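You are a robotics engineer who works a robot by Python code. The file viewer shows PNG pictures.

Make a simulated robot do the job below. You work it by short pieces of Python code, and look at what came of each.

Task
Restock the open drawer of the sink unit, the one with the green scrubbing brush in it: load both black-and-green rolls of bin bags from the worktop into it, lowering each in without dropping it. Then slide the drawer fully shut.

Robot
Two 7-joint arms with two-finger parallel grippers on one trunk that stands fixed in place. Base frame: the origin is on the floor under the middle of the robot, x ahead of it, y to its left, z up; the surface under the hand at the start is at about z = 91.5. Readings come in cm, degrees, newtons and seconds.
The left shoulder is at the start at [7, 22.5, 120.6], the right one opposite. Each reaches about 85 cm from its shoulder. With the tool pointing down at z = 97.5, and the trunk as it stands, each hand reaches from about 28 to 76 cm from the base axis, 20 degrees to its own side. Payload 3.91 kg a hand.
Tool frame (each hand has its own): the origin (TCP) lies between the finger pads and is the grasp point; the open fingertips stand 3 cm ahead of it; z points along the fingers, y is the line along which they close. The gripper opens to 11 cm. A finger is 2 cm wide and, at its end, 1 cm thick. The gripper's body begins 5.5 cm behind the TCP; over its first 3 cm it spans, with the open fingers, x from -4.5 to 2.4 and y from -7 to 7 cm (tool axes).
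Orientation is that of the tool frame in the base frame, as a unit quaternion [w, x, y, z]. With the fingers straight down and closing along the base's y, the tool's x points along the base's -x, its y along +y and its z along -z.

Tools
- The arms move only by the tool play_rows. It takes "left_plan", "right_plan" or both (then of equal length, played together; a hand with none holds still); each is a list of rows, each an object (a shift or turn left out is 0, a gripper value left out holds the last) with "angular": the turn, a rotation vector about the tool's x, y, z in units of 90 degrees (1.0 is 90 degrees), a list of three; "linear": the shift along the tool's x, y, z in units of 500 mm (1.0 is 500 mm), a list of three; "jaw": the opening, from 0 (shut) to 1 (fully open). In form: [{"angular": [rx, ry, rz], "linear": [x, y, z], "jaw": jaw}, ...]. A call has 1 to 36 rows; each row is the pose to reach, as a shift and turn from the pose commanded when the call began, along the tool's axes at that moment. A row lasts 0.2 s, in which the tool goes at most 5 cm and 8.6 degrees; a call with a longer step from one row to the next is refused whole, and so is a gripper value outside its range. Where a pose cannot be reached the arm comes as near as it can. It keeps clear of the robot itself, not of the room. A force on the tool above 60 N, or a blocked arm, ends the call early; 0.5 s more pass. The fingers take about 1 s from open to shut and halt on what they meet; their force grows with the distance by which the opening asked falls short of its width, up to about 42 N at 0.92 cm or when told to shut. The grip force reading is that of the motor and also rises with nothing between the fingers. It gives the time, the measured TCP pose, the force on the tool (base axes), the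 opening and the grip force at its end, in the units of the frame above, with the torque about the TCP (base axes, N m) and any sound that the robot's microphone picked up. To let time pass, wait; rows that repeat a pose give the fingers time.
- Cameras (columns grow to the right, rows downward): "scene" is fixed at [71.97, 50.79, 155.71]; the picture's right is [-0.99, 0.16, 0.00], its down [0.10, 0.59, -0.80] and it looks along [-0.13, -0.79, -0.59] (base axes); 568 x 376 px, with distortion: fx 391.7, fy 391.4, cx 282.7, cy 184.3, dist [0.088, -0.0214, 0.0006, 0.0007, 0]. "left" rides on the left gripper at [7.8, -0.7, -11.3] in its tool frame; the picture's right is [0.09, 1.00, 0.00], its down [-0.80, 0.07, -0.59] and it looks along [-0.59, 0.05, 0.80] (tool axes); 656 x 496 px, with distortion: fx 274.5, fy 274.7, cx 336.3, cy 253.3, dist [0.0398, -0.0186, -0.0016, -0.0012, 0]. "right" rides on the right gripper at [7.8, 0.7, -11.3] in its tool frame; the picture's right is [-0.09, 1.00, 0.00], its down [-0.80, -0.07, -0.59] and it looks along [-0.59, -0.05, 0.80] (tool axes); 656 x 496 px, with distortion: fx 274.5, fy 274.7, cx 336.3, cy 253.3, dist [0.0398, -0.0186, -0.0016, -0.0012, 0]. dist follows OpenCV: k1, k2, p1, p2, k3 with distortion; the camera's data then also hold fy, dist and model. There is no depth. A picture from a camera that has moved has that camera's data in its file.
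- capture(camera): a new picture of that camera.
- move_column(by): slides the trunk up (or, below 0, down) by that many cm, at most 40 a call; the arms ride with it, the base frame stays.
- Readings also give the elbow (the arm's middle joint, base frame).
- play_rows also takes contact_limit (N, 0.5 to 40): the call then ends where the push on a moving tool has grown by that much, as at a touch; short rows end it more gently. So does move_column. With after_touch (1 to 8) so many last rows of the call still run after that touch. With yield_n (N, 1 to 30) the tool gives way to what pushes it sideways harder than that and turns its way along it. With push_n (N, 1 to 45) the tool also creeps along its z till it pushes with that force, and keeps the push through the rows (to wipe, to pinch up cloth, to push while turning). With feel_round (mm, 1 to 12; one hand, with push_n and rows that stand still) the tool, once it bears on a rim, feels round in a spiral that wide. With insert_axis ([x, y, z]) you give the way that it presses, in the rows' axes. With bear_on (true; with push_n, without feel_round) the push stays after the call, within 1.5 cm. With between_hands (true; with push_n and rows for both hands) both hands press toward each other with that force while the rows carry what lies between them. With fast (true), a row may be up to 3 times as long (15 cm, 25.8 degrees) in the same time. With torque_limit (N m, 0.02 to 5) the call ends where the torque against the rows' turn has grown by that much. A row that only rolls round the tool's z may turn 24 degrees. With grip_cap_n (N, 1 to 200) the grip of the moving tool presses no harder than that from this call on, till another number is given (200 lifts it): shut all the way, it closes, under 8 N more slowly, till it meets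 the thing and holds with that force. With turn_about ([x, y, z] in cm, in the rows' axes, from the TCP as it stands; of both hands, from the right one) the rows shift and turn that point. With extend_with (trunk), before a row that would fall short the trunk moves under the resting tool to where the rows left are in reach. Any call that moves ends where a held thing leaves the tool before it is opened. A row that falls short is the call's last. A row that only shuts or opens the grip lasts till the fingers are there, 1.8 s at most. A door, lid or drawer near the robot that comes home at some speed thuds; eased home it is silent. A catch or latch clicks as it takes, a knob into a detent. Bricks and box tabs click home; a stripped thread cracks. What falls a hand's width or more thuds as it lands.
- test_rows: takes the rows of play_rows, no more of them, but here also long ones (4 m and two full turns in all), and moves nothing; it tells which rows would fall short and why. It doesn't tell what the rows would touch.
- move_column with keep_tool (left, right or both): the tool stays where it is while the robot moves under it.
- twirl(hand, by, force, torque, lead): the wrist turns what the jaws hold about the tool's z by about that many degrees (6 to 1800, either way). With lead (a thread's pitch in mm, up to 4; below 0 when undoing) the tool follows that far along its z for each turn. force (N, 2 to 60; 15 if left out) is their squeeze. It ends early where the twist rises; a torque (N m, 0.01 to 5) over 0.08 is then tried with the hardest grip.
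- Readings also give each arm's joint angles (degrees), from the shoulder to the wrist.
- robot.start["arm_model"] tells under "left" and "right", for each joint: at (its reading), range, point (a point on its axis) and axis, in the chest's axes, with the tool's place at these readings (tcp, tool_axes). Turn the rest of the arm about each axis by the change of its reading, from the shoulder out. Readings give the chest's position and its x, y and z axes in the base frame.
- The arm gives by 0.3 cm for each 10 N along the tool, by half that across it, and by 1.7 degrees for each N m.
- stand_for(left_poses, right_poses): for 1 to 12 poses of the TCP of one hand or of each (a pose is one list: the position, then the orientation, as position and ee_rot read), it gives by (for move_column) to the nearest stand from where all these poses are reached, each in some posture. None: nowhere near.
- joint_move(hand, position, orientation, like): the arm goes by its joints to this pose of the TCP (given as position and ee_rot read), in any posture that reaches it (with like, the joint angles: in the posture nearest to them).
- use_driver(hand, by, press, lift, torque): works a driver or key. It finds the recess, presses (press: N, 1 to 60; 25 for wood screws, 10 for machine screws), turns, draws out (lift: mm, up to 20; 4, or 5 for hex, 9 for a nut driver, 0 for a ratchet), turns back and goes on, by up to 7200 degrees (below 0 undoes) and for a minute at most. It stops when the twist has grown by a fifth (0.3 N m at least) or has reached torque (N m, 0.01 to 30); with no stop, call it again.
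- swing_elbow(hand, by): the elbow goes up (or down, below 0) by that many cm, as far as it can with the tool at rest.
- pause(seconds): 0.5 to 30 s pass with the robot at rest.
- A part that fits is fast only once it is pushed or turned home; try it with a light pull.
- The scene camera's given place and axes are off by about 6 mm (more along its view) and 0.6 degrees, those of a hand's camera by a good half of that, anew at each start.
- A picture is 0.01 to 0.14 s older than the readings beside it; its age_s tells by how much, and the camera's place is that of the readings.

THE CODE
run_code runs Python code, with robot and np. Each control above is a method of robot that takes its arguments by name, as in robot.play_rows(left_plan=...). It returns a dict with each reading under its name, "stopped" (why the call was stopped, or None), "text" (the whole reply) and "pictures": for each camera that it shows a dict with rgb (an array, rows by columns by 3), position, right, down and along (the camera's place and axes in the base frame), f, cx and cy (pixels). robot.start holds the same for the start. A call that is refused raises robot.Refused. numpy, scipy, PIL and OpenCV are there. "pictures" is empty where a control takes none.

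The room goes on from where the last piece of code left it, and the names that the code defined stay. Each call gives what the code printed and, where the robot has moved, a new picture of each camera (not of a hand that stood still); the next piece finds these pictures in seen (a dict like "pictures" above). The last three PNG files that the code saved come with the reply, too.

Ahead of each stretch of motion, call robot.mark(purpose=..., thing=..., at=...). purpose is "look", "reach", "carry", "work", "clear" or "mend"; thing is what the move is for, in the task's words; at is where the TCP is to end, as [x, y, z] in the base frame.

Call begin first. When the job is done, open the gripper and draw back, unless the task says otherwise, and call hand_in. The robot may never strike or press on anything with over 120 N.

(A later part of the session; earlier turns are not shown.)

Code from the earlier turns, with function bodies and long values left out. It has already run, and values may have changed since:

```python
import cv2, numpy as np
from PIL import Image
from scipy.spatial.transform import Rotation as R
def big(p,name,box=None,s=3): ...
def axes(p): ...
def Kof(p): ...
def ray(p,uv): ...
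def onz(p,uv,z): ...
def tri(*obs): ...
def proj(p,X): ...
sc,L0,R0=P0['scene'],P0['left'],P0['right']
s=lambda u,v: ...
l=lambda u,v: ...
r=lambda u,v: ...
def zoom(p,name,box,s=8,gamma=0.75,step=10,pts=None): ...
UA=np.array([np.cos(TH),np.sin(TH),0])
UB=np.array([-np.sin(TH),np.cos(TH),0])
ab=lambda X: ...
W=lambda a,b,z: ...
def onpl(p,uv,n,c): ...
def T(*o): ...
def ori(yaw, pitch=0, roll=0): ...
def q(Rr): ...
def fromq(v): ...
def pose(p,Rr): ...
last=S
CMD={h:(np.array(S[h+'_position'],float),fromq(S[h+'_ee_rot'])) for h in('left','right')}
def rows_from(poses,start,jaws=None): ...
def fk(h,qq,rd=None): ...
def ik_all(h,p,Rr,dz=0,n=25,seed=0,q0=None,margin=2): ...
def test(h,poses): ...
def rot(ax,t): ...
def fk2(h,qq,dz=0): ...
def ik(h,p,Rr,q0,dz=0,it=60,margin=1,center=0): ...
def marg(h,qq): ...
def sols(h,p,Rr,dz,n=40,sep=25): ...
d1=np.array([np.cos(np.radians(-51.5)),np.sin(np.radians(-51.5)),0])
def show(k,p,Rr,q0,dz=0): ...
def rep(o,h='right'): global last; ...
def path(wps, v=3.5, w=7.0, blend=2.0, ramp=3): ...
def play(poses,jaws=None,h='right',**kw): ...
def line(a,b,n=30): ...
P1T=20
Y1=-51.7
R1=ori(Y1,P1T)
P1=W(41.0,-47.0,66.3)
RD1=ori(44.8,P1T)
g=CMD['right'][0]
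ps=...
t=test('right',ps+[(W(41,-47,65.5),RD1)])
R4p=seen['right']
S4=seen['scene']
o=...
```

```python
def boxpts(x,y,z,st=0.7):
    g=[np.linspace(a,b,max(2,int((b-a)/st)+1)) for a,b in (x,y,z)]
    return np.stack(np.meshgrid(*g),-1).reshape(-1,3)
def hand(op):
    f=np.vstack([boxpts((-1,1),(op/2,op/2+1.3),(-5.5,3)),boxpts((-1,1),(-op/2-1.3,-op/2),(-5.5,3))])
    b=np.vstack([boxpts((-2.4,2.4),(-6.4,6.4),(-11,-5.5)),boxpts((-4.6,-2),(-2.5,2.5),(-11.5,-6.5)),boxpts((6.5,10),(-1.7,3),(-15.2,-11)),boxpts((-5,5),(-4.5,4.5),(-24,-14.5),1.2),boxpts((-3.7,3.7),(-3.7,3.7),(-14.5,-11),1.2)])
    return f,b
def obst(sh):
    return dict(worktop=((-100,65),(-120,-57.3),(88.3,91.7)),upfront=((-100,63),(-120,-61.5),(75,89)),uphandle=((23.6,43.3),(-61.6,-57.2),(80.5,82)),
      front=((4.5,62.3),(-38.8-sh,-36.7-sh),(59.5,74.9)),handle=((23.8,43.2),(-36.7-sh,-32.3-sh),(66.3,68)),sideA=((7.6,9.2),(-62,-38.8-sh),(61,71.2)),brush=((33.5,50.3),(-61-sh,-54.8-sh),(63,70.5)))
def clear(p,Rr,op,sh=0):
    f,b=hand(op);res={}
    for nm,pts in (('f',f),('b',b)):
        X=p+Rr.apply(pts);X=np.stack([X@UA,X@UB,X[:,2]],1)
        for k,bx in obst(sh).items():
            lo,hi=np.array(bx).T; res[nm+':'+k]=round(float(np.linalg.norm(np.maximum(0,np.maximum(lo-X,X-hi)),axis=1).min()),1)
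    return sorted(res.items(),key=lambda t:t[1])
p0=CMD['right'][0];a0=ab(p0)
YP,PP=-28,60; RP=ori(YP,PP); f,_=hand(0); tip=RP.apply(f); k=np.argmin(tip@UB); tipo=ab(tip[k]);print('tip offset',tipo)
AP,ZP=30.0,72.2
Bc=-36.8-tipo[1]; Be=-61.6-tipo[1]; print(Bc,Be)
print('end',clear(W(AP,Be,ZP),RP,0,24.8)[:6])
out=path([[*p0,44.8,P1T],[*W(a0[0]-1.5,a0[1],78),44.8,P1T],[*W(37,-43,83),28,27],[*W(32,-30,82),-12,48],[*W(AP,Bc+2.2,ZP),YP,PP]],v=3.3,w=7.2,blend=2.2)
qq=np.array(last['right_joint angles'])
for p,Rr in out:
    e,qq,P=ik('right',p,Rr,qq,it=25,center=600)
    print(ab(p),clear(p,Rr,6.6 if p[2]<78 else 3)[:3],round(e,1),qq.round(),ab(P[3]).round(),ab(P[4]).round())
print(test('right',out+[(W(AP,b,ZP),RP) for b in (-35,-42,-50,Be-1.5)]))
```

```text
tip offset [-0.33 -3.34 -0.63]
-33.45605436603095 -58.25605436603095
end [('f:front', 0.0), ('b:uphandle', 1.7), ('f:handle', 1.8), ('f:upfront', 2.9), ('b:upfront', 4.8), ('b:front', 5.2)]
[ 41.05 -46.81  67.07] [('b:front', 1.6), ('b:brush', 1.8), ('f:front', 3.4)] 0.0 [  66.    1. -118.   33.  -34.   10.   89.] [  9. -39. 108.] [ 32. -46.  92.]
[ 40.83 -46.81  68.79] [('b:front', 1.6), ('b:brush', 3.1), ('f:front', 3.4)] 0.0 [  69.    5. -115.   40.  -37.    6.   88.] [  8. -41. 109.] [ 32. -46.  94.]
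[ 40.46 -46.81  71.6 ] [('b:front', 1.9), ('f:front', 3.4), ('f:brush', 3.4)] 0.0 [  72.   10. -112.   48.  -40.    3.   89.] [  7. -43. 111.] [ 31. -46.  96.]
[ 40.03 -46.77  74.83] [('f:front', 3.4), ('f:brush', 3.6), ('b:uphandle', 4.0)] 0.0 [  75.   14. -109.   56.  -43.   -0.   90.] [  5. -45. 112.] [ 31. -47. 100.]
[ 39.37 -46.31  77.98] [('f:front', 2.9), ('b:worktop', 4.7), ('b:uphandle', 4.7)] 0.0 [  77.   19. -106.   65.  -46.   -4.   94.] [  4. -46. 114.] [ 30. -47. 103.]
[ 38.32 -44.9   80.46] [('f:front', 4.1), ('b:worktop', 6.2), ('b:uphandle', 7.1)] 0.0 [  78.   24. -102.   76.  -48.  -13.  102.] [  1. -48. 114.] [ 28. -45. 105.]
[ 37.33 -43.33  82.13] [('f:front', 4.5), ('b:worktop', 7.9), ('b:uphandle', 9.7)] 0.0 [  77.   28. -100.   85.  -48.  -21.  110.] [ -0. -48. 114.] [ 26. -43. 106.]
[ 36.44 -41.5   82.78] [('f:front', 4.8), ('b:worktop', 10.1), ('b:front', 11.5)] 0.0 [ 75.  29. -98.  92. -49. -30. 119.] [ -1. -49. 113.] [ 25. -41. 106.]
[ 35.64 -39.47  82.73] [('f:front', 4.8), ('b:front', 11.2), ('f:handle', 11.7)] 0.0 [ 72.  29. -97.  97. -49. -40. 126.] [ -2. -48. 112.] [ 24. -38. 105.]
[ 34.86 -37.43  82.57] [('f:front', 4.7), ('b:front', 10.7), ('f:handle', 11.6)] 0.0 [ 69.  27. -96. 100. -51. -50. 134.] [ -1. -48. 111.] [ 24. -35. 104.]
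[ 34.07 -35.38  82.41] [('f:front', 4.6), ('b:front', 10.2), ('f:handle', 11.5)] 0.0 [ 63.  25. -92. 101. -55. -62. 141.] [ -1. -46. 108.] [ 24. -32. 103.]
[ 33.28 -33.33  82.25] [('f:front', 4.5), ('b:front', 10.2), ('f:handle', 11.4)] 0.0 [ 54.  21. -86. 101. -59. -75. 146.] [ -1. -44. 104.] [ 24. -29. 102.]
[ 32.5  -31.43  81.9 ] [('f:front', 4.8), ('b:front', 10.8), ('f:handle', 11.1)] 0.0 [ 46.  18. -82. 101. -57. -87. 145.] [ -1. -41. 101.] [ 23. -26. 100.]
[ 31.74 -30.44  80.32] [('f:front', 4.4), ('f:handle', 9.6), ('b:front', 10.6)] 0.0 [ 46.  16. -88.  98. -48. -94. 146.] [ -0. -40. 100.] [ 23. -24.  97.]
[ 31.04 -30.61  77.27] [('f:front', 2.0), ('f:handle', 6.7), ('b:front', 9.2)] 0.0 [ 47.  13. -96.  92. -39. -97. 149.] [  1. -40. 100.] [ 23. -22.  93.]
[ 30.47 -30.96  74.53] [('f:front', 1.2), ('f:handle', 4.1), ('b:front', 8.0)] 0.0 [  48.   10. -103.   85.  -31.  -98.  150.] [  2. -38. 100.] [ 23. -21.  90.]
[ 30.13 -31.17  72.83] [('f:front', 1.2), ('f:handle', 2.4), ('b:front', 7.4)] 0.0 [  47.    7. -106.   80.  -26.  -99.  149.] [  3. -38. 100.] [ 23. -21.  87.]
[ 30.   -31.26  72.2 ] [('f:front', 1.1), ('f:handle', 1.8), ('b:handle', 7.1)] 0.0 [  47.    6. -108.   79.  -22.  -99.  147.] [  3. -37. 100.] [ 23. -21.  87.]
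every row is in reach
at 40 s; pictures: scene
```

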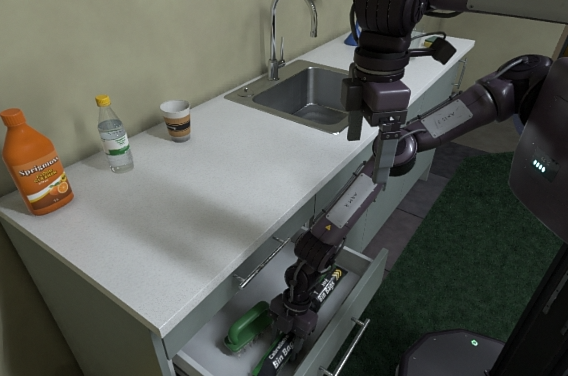

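```python
for YP,PP,AP,ZP in [(-28,68,30,71.6),(-25,72,30,71.5),(-20,70,29,71.5),(-25,55,20.5,68.5),(-15,72,29,71.3)]:
    RP=ori(YP,PP); tip=RP.apply(hand(0)[0]); tipo=ab(tip[np.argmin(tip@UB)]); Bc=-36.8-tipo[1]; Be=-61.6-tipo[1]
    out=path([[*p0,44.8,P1T],[*W(a0[0]-1.5,a0[1],78),44.8,P1T],[*W(37,-43,82),30,30],[*W(AP+2,-29.5,81),YP+14,PP-14],[*W(AP,Bc+2.5,ZP),YP,PP]],v=3.3,w=7.2,blend=2.2)
    qq=np.array(last['right_joint angles'])
    for p,Rr in out: e,qq,P=ik('right',p,Rr,qq,it=25,center=600)
    print((YP,PP,AP,ZP),'end',clear(W(AP,Be,ZP),RP,0,24.8)[1:4],qq.round(),ab(P[4]).round(),test('right',out+[(W(AP,b,ZP),RP) for b in (-35,-42,-50,Be-1.5)]))
```

```text
(-28, 68, 30, 71.6) end [('f:handle', 1.5), ('b:uphandle', 3.2), ('f:upfront', 3.3)] [  49.    1. -118.   73.   -9. -102.  143.] [ 22. -19.  84.] every row is in reach
(-25, 72, 30, 71.5) end [('f:handle', 1.6), ('f:upfront', 3.3), ('b:uphandle', 3.7)] [  51.   -1. -126.   72.   -3. -103.  141.] [ 21. -19.  82.] every row is in reach
(-20, 70, 29, 71.5) end [('f:handle', 1.5), ('b:uphandle', 3.2), ('f:upfront', 3.3)] [  54.    2. -129.   78.   -2. -101.  141.] [ 19. -20.  83.] every row is in reach
(-25, 55, 20.5, 68.5) end [('f:handle', 1.0), ('b:front', 3.9), ('b:upfront', 4.2)] [  48.   17. -119.   91.  -17.  -97.  152.] [ 13. -22.  84.] every row is in reach
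(-15, 72, 29, 71.3) end [('f:handle', 1.4), ('f:upfront', 3.4), ('b:uphandle', 3.4)] [  57.    0. -137.   79.    3.  -99.  140.] [ 17. -20.  82.] every row is in reach
at 40 s; pictures: scene
```

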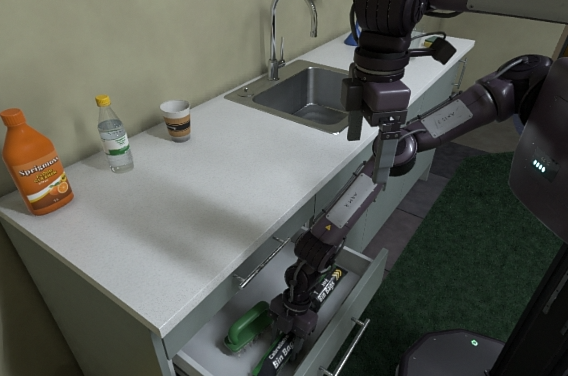

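```python
YP,PP,AP,ZP=-26,70,30,71.9
RP=ori(YP,PP); tip=RP.apply(hand(0)[0]); tipo=ab(tip[np.argmin(tip@UB)]); Bc=-36.8-tipo[1]; Be=-61.6-tipo[1];print(tipo,Bc,Be)
out=path([[*p0,44.8,P1T],[*W(a0[0]-1.5,a0[1],78),44.8,P1T],[*W(37,-43,82),30,30],[*W(AP+2,-29.8,81),YP+14,PP-14],[*W(AP,Bc+2.8,ZP),YP,PP]],v=3.3,w=7.2,blend=2.2)
jw=[0.6 if i<5 else max(0,0.6-0.1*(i-4)) for i in range(len(out))]
print([clear(p,Rr,j*11)[0] for (p,Rr),j in zip(out,jw)])
t=test('right',out);print(t)
if t.startswith('every'):
    robot.mark(purpose='clear',thing='second black-and-green roll of bin bags',at=[float(v) for v in p0])
    o=robot.play_rows(right_plan=[{'jaw':0.6}]);rep(o)
    if o['right_opening']>6.2 and np.linalg.norm(o['right_ft_force'])<4:
        robot.mark(purpose='reach',thing='front of the open drawer',at=[float(v) for v in out[-1][0]])
        o=play(out,jw)
```

```text
[-0.19 -3.41 -0.09] -33.387207098667616 -58.18720709866762
[('b:front', 1.6), ('b:front', 1.6), ('b:front', 1.8), ('f:front', 3.4), ('f:front', 3.0), ('f:front', 2.9), ('f:front', 3.5), ('f:front', 3.8), ('f:front', 3.9), ('f:front', 3.8), ('f:front', 3.7), ('f:front', 3.7), ('f:front', 4.0), ('f:front', 4.8), ('f:front', 4.7), ('f:front', 3.4), ('f:front', 2.9), ('f:handle', 2.5), ('f:handle', 1.9)]
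every row is in reach
t 40.6 stopped None pos [62.27, -4.3, 66.38] ab [ 41.16 -46.93  66.38] F [-0.3, 0.9, -0.4] Tq [-0.01, -0.04, 0.01] open 6.58 grip 0.1 q [65.7, 0.1, -120.2, 31.1, -32.8, 10.8, 89.9] chest [0.57, 0.06, 121.08]
t 45.3 stopped None pos [42.86, -0.6, 71.77] ab [ 29.99 -30.63  71.77] F [-1.2, 0.2, 0.7] Tq [0.02, 0.02, 0.01] open 0.0 grip 0.1 q [48.4, -0.1, -119.0, 71.8, -17.5, -103.3, 151.2] chest [0.36, 0.04, 121.24]
off 0.14 0.35
["right joints allow a turn about the tool's z of: [90.0, -140.0]"]
at 45 s; pictures: scene, right
```

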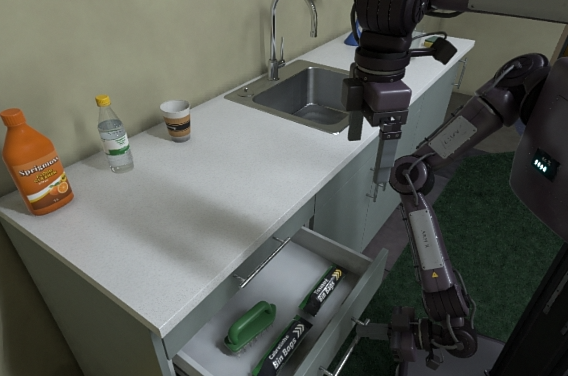

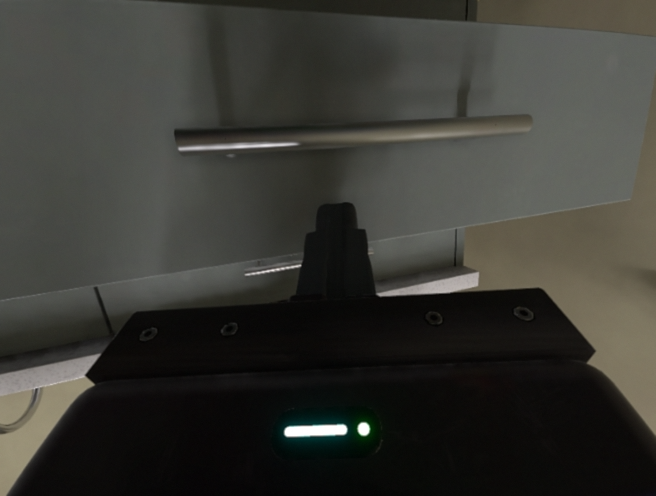

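```python
R5p=seen['right'];S5=seen['scene']
print('handle ends',T((R5p,(176,141)),s(1103,960),l(739,46)),T((R5p,(532,122)),l(893,272)))
top=[ab(onpl(R5p,uv,UB,-36.8)) for uv in [(2,299),(240,262),(630,199)]];print('front top',top)
print('upper handle',T((R5p,(245,273)),s(867,714),l(481,315)))
print('rolls',[ab(onz(S5,uv,65.3)) for uv in [(298.5,307.5),(314,316),(348,271),(296,315),(311,324)]])
if min(t[2] for t in top)>73.7:
    b0=ab(CMD['right'][0])[1]; b1=Be+3
    sp=np.r_[0.3,0.5,0.5,0.5,0.5,0.5,0.55,0.65,0.8,0.95,[1.1]*14,1.0,0.85,0.7,0.55,0.4,0.25]
    bs=b0+(b1-b0)*np.cumsum(sp)/sp.sum()
    robot.mark(purpose='work',thing='open drawer of the sink unit',at=[float(v) for v in W(AP,Be,ZP)])
    o=play([(W(AP,b,ZP),RP) for b in bs])
```

```text
handle ends (array([ 23.52, -33.02,  66.31]), [0.22, 0.22, 0.06]) (array([ 43.63, -32.73,  66.47]), [0.5, 0.5])
front top [array([ 12.21, -36.8 ,  73.59]), array([ 24.73, -36.8 ,  73.67]), array([ 63.73, -36.8 ,  73.86])]
upper handle (array([ 23.72, -57.86,  81.17]), [0.17, 0.26, 0.25])
rolls [array([ 30.63, -49.89,  65.3 ]), array([ 30.4 , -45.11,  65.3 ]), array([ 11.43, -45.07,  65.3 ]), array([ 32.95, -49.14,  65.3 ]), array([ 32.87, -44.49,  65.3 ])]
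at 45 s; pictures: none, as the robot has not moved
```

```python
ZP=71.2
A0=ab(CMD['right'][0]); b1=Be+3
sp=np.r_[0.3,0.5,0.5,0.5,0.5,0.5,0.55,0.65,0.8,0.95,[1.1]*14,1.0,0.85,0.7,0.55,0.4,0.25]
bs=A0[1]+(b1-A0[1])*np.cumsum(sp)/sp.sum()
ps=[(W(AP,b,A0[2]+(ZP-A0[2])*min(1,(i+1)/4)),RP) for i,b in enumerate(bs)]
t=test('right',ps+[(W(AP,Be-1.5,ZP),RP)]);print(t)
if t.startswith('every'):
    robot.mark(purpose='work',thing='open drawer of the sink unit',at=[float(v) for v in W(AP,Be,ZP)])
    o=play(ps)
```

```text
every row is in reach
t 51.8 stopped None pos [59.95, -17.72, 71.23] ab [ 30.05 -54.82  71.23] F [-4.3, 4.5, 2.0] Tq [0.01, -0.01, 0.04] open 0.0 grip 0.0 q [62.1, 15.3, -128.1, 64.1, -4.4, -74.6, 144.2] chest [0.33, 0.04, 121.19]
off 0.38 0.38
["right joints allow a turn about the tool's z of: [150.0, -360.0]"]
at 52 s; pictures: scene, right
```

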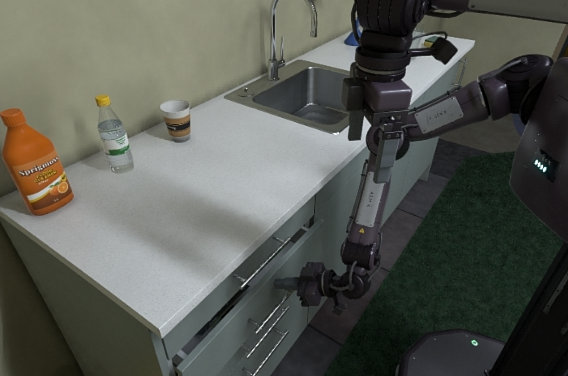

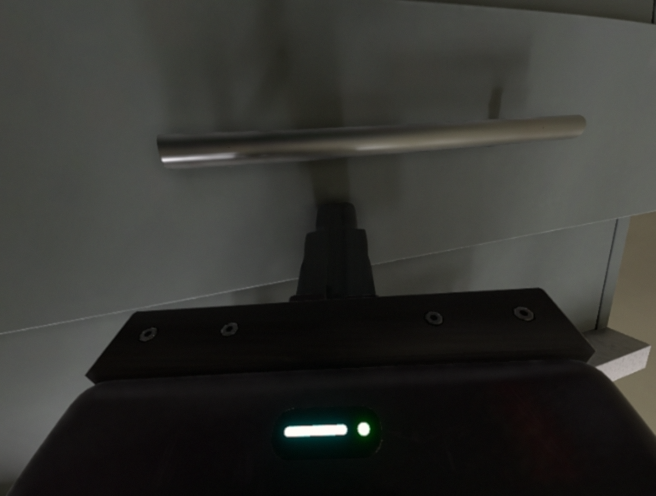

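```python
A0=ab(CMD['right'][0])
o=play([(W(A0[0],b,A0[2]),RP) for b in np.arange(A0[1]-0.3,Be-1.8,-0.3)],contact_limit=12)
zoom(o['pictures']['scene'],'a.png',(130,170,400,376),s=5,gamma=.6,step=50)
```

```text
t 55.3 stopped stopped in row 15 (right hand): the force on the tool changed by as much as was asked; the commanded pose now lies on the row's line, as far along as the tool got pos [62.46, -20.58, 71.02] ab [ 29.82 -58.61  71.02] F [-2.6, 2.1, 0.2] Tq [0.0, 0.0, -0.01] open 0.0 grip 0.1 q [62.2, 16.2, -128.4, 59.5, -3.0, -69.5, 142.8] chest [0.41, -0.03, 121.12]
off 1.34 0.25
["right joints allow a turn about the tool's z of: [160.0, -360.0]", 'heard: click', "stopped in row 15 (right hand): the force on the tool changed by as much as was asked; the commanded pose now lies on the row's line, as far along as the tool got"]
Traceback (most recent call last):
  File "code27", line 4, in <module>
    zoom(o['pictures']['scene'],'a.png',(130,170,400,376),s=5,gamma=.6,step=50)
         ~~~~~~~~~~~~~^^^^^^^^^
KeyError: 'scene'
at 55 s; pictures: scene, right
```

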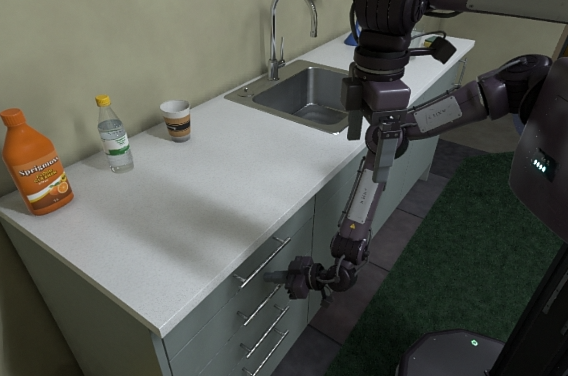

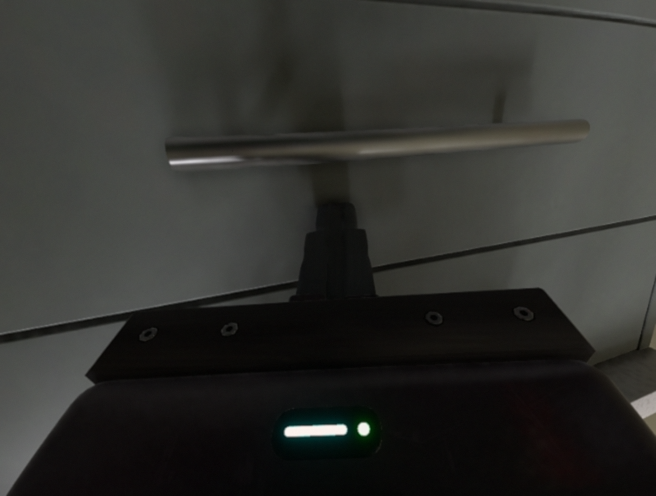

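```python
pc=CMD['right'][0];A0=ab(pc); end=W(28,-44,75)
ps=path([[*pc,YP,PP],[*W(A0[0],A0[1]+6,A0[2]+0.7),YP,PP],[*end,YP,PP]],v=2.6)
jw=[float(np.clip((ab(p)[1]-A0[1]-2.5)/10,0,1)) for p,_ in ps]
t=test('right',ps);print(t,jw)
if t.startswith('every'):
    robot.mark(purpose='clear',thing='shut drawer of the sink unit',at=[float(v) for v in end])
    o=play(ps,jw)
SF=robot.capture(camera='scene')['pictures']['scene'];LF=robot.capture(camera='left')['pictures']['left']
zoom(SF,'a.png',(130,170,400,376),s=5,gamma=.6,step=10)
zoom(LF,'b.png',(20,0,360,290),s=4,gamma=.6,step=50)
Image.fromarray(np.hstack([sc['rgb'],SF['rgb']]).astype('uint8')).save('c.png')
```

```text
every row is in reach [0.0, 0.0, 0.14373392870529217, 0.38597415347190134, 0.6193046685271227, 0.8474949962704535, 1.0, 1.0, 1.0]
t 57.4 stopped None pos [51.09, -11.58, 75.03] ab [ 28.09 -44.22  75.03] F [0.0, 1.0, 0.5] Tq [-0.05, 0.02, 0.01] open 11.0 grip 0.0 q [62.1, 17.0, -125.0, 84.3, -2.5, -93.7, 139.3] chest [0.41, -0.02, 121.13]
off 0.24 0.22
["right joints allow a turn about the tool's z of: [110.0, -360.0]"]
at 57 s; pictures: scene, right, a.png, b.png, c.png
```

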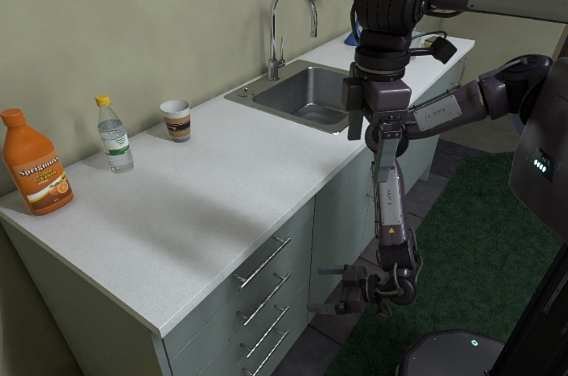

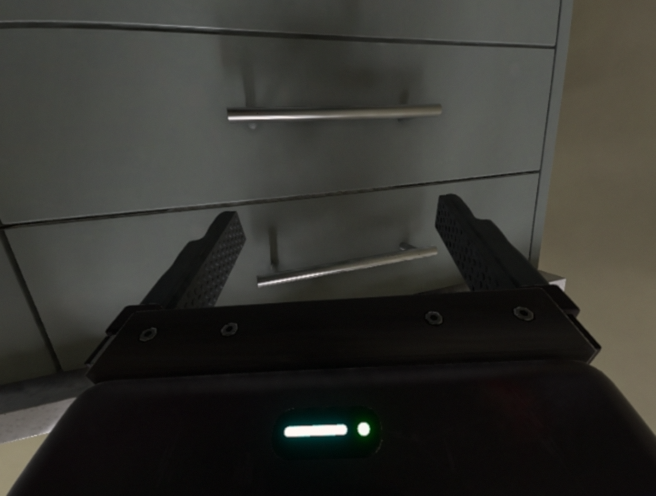

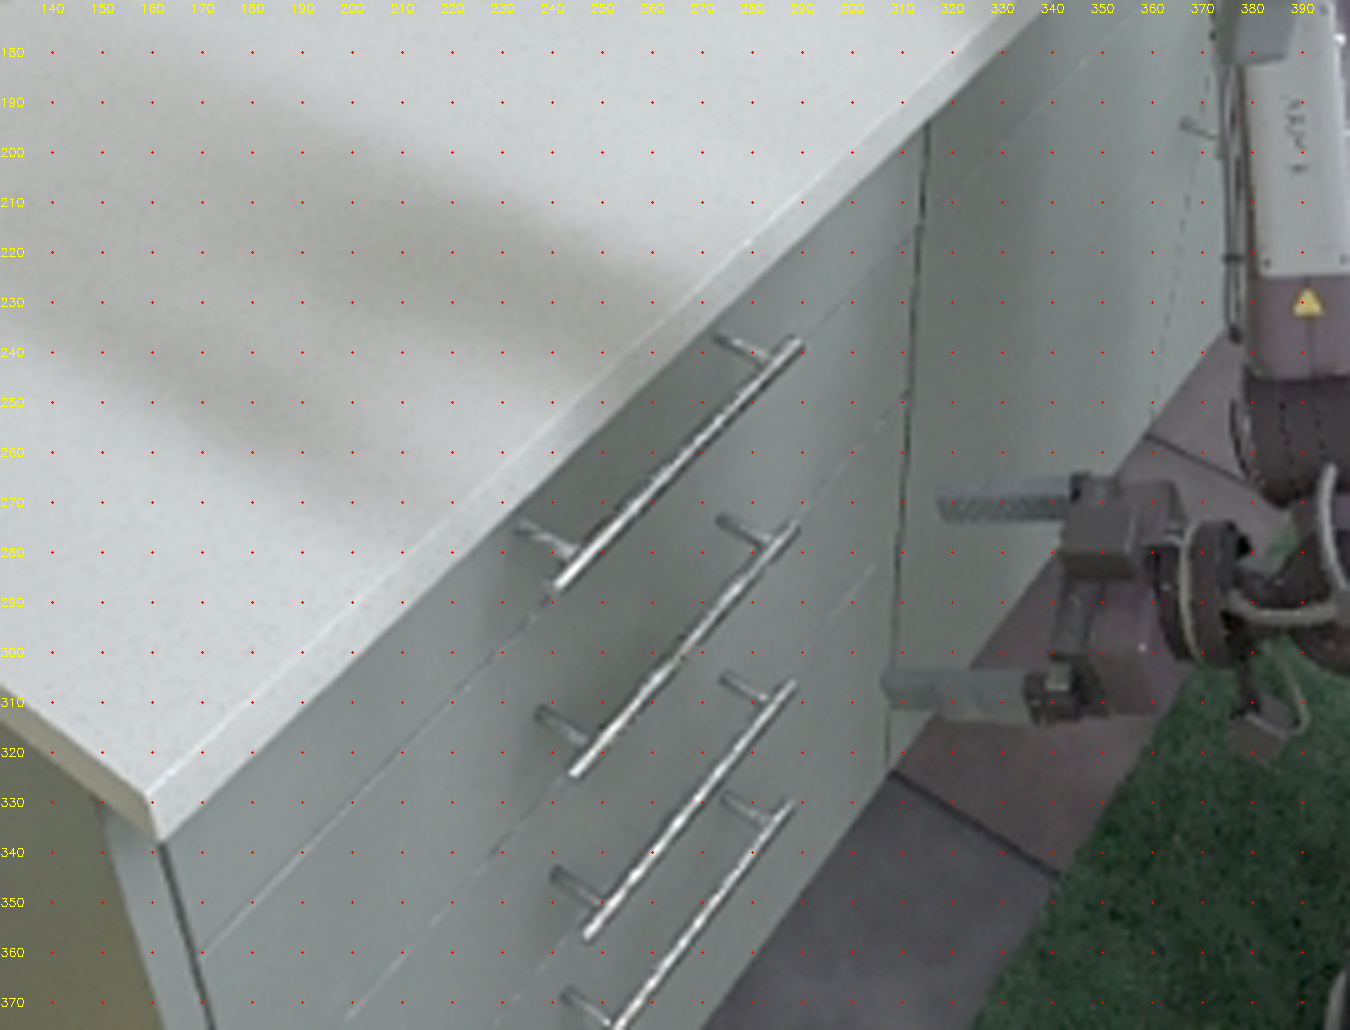

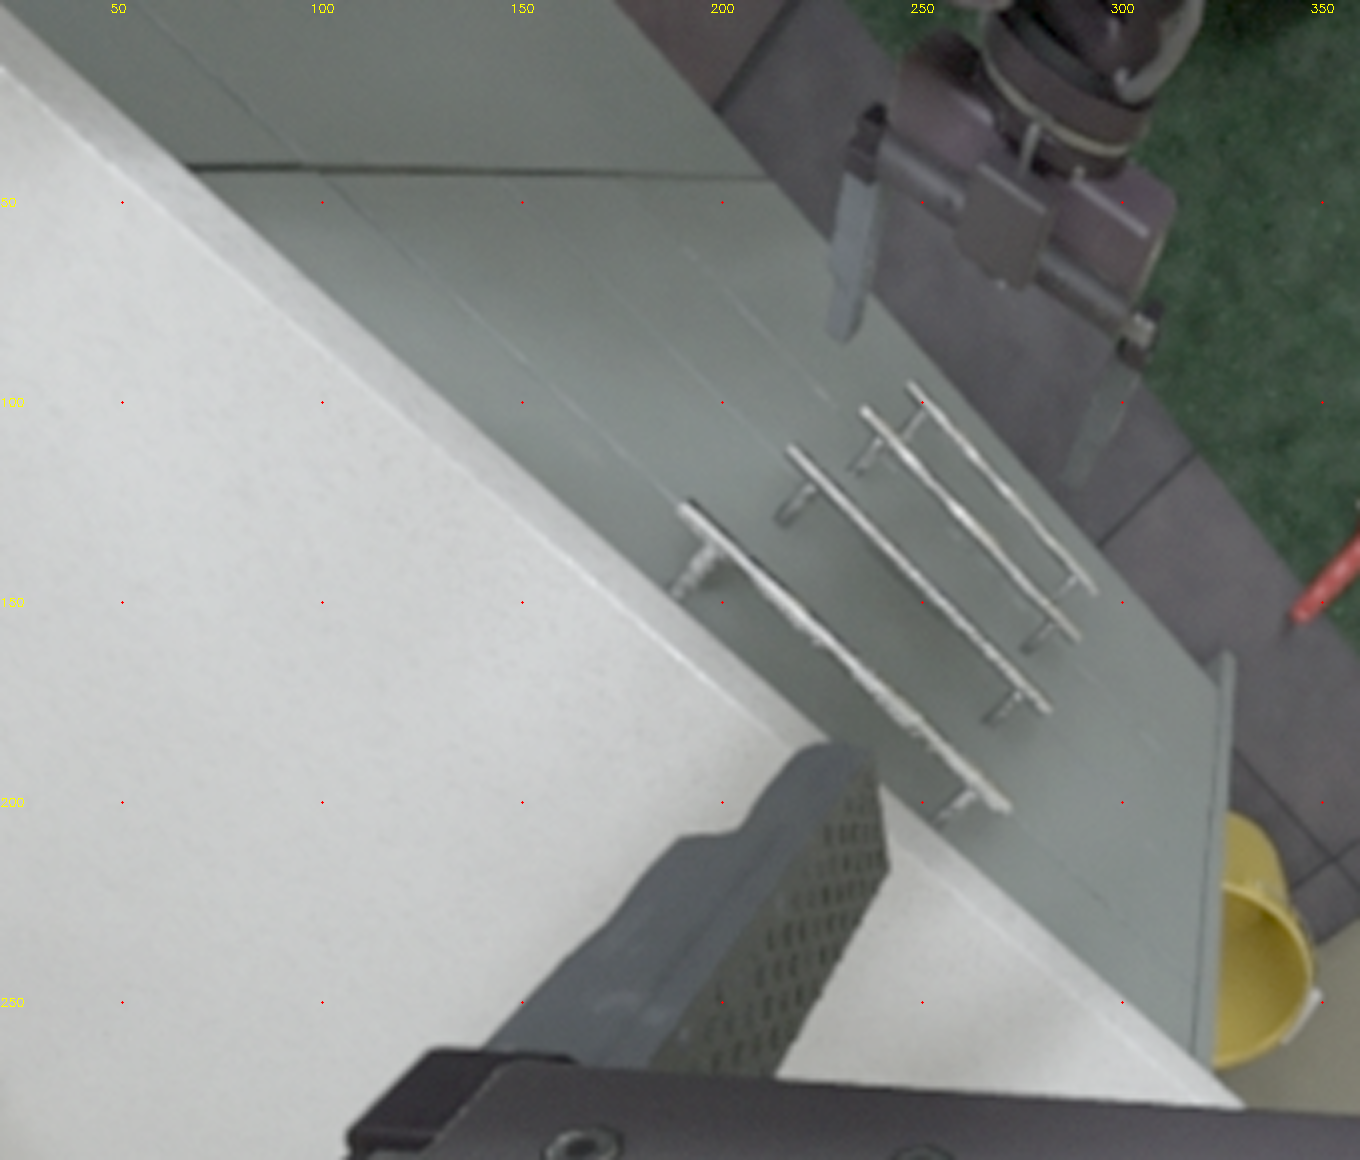

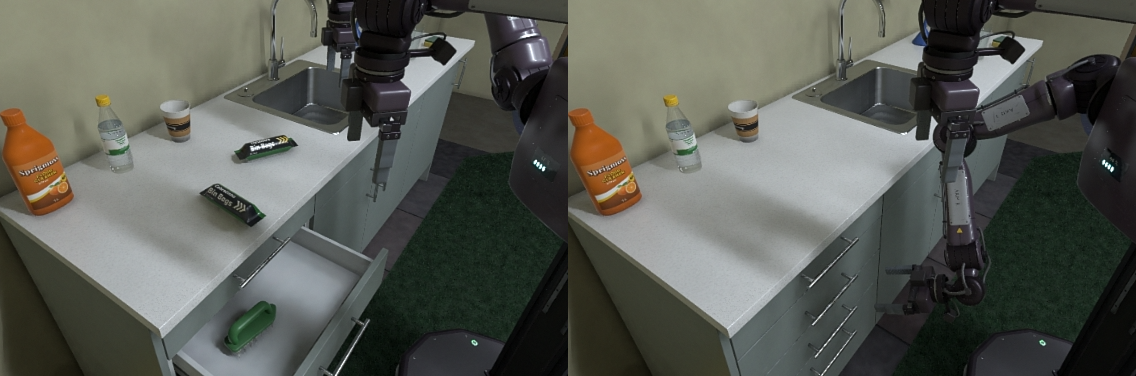

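Request:
hand_in()

```text
Handed in.
```

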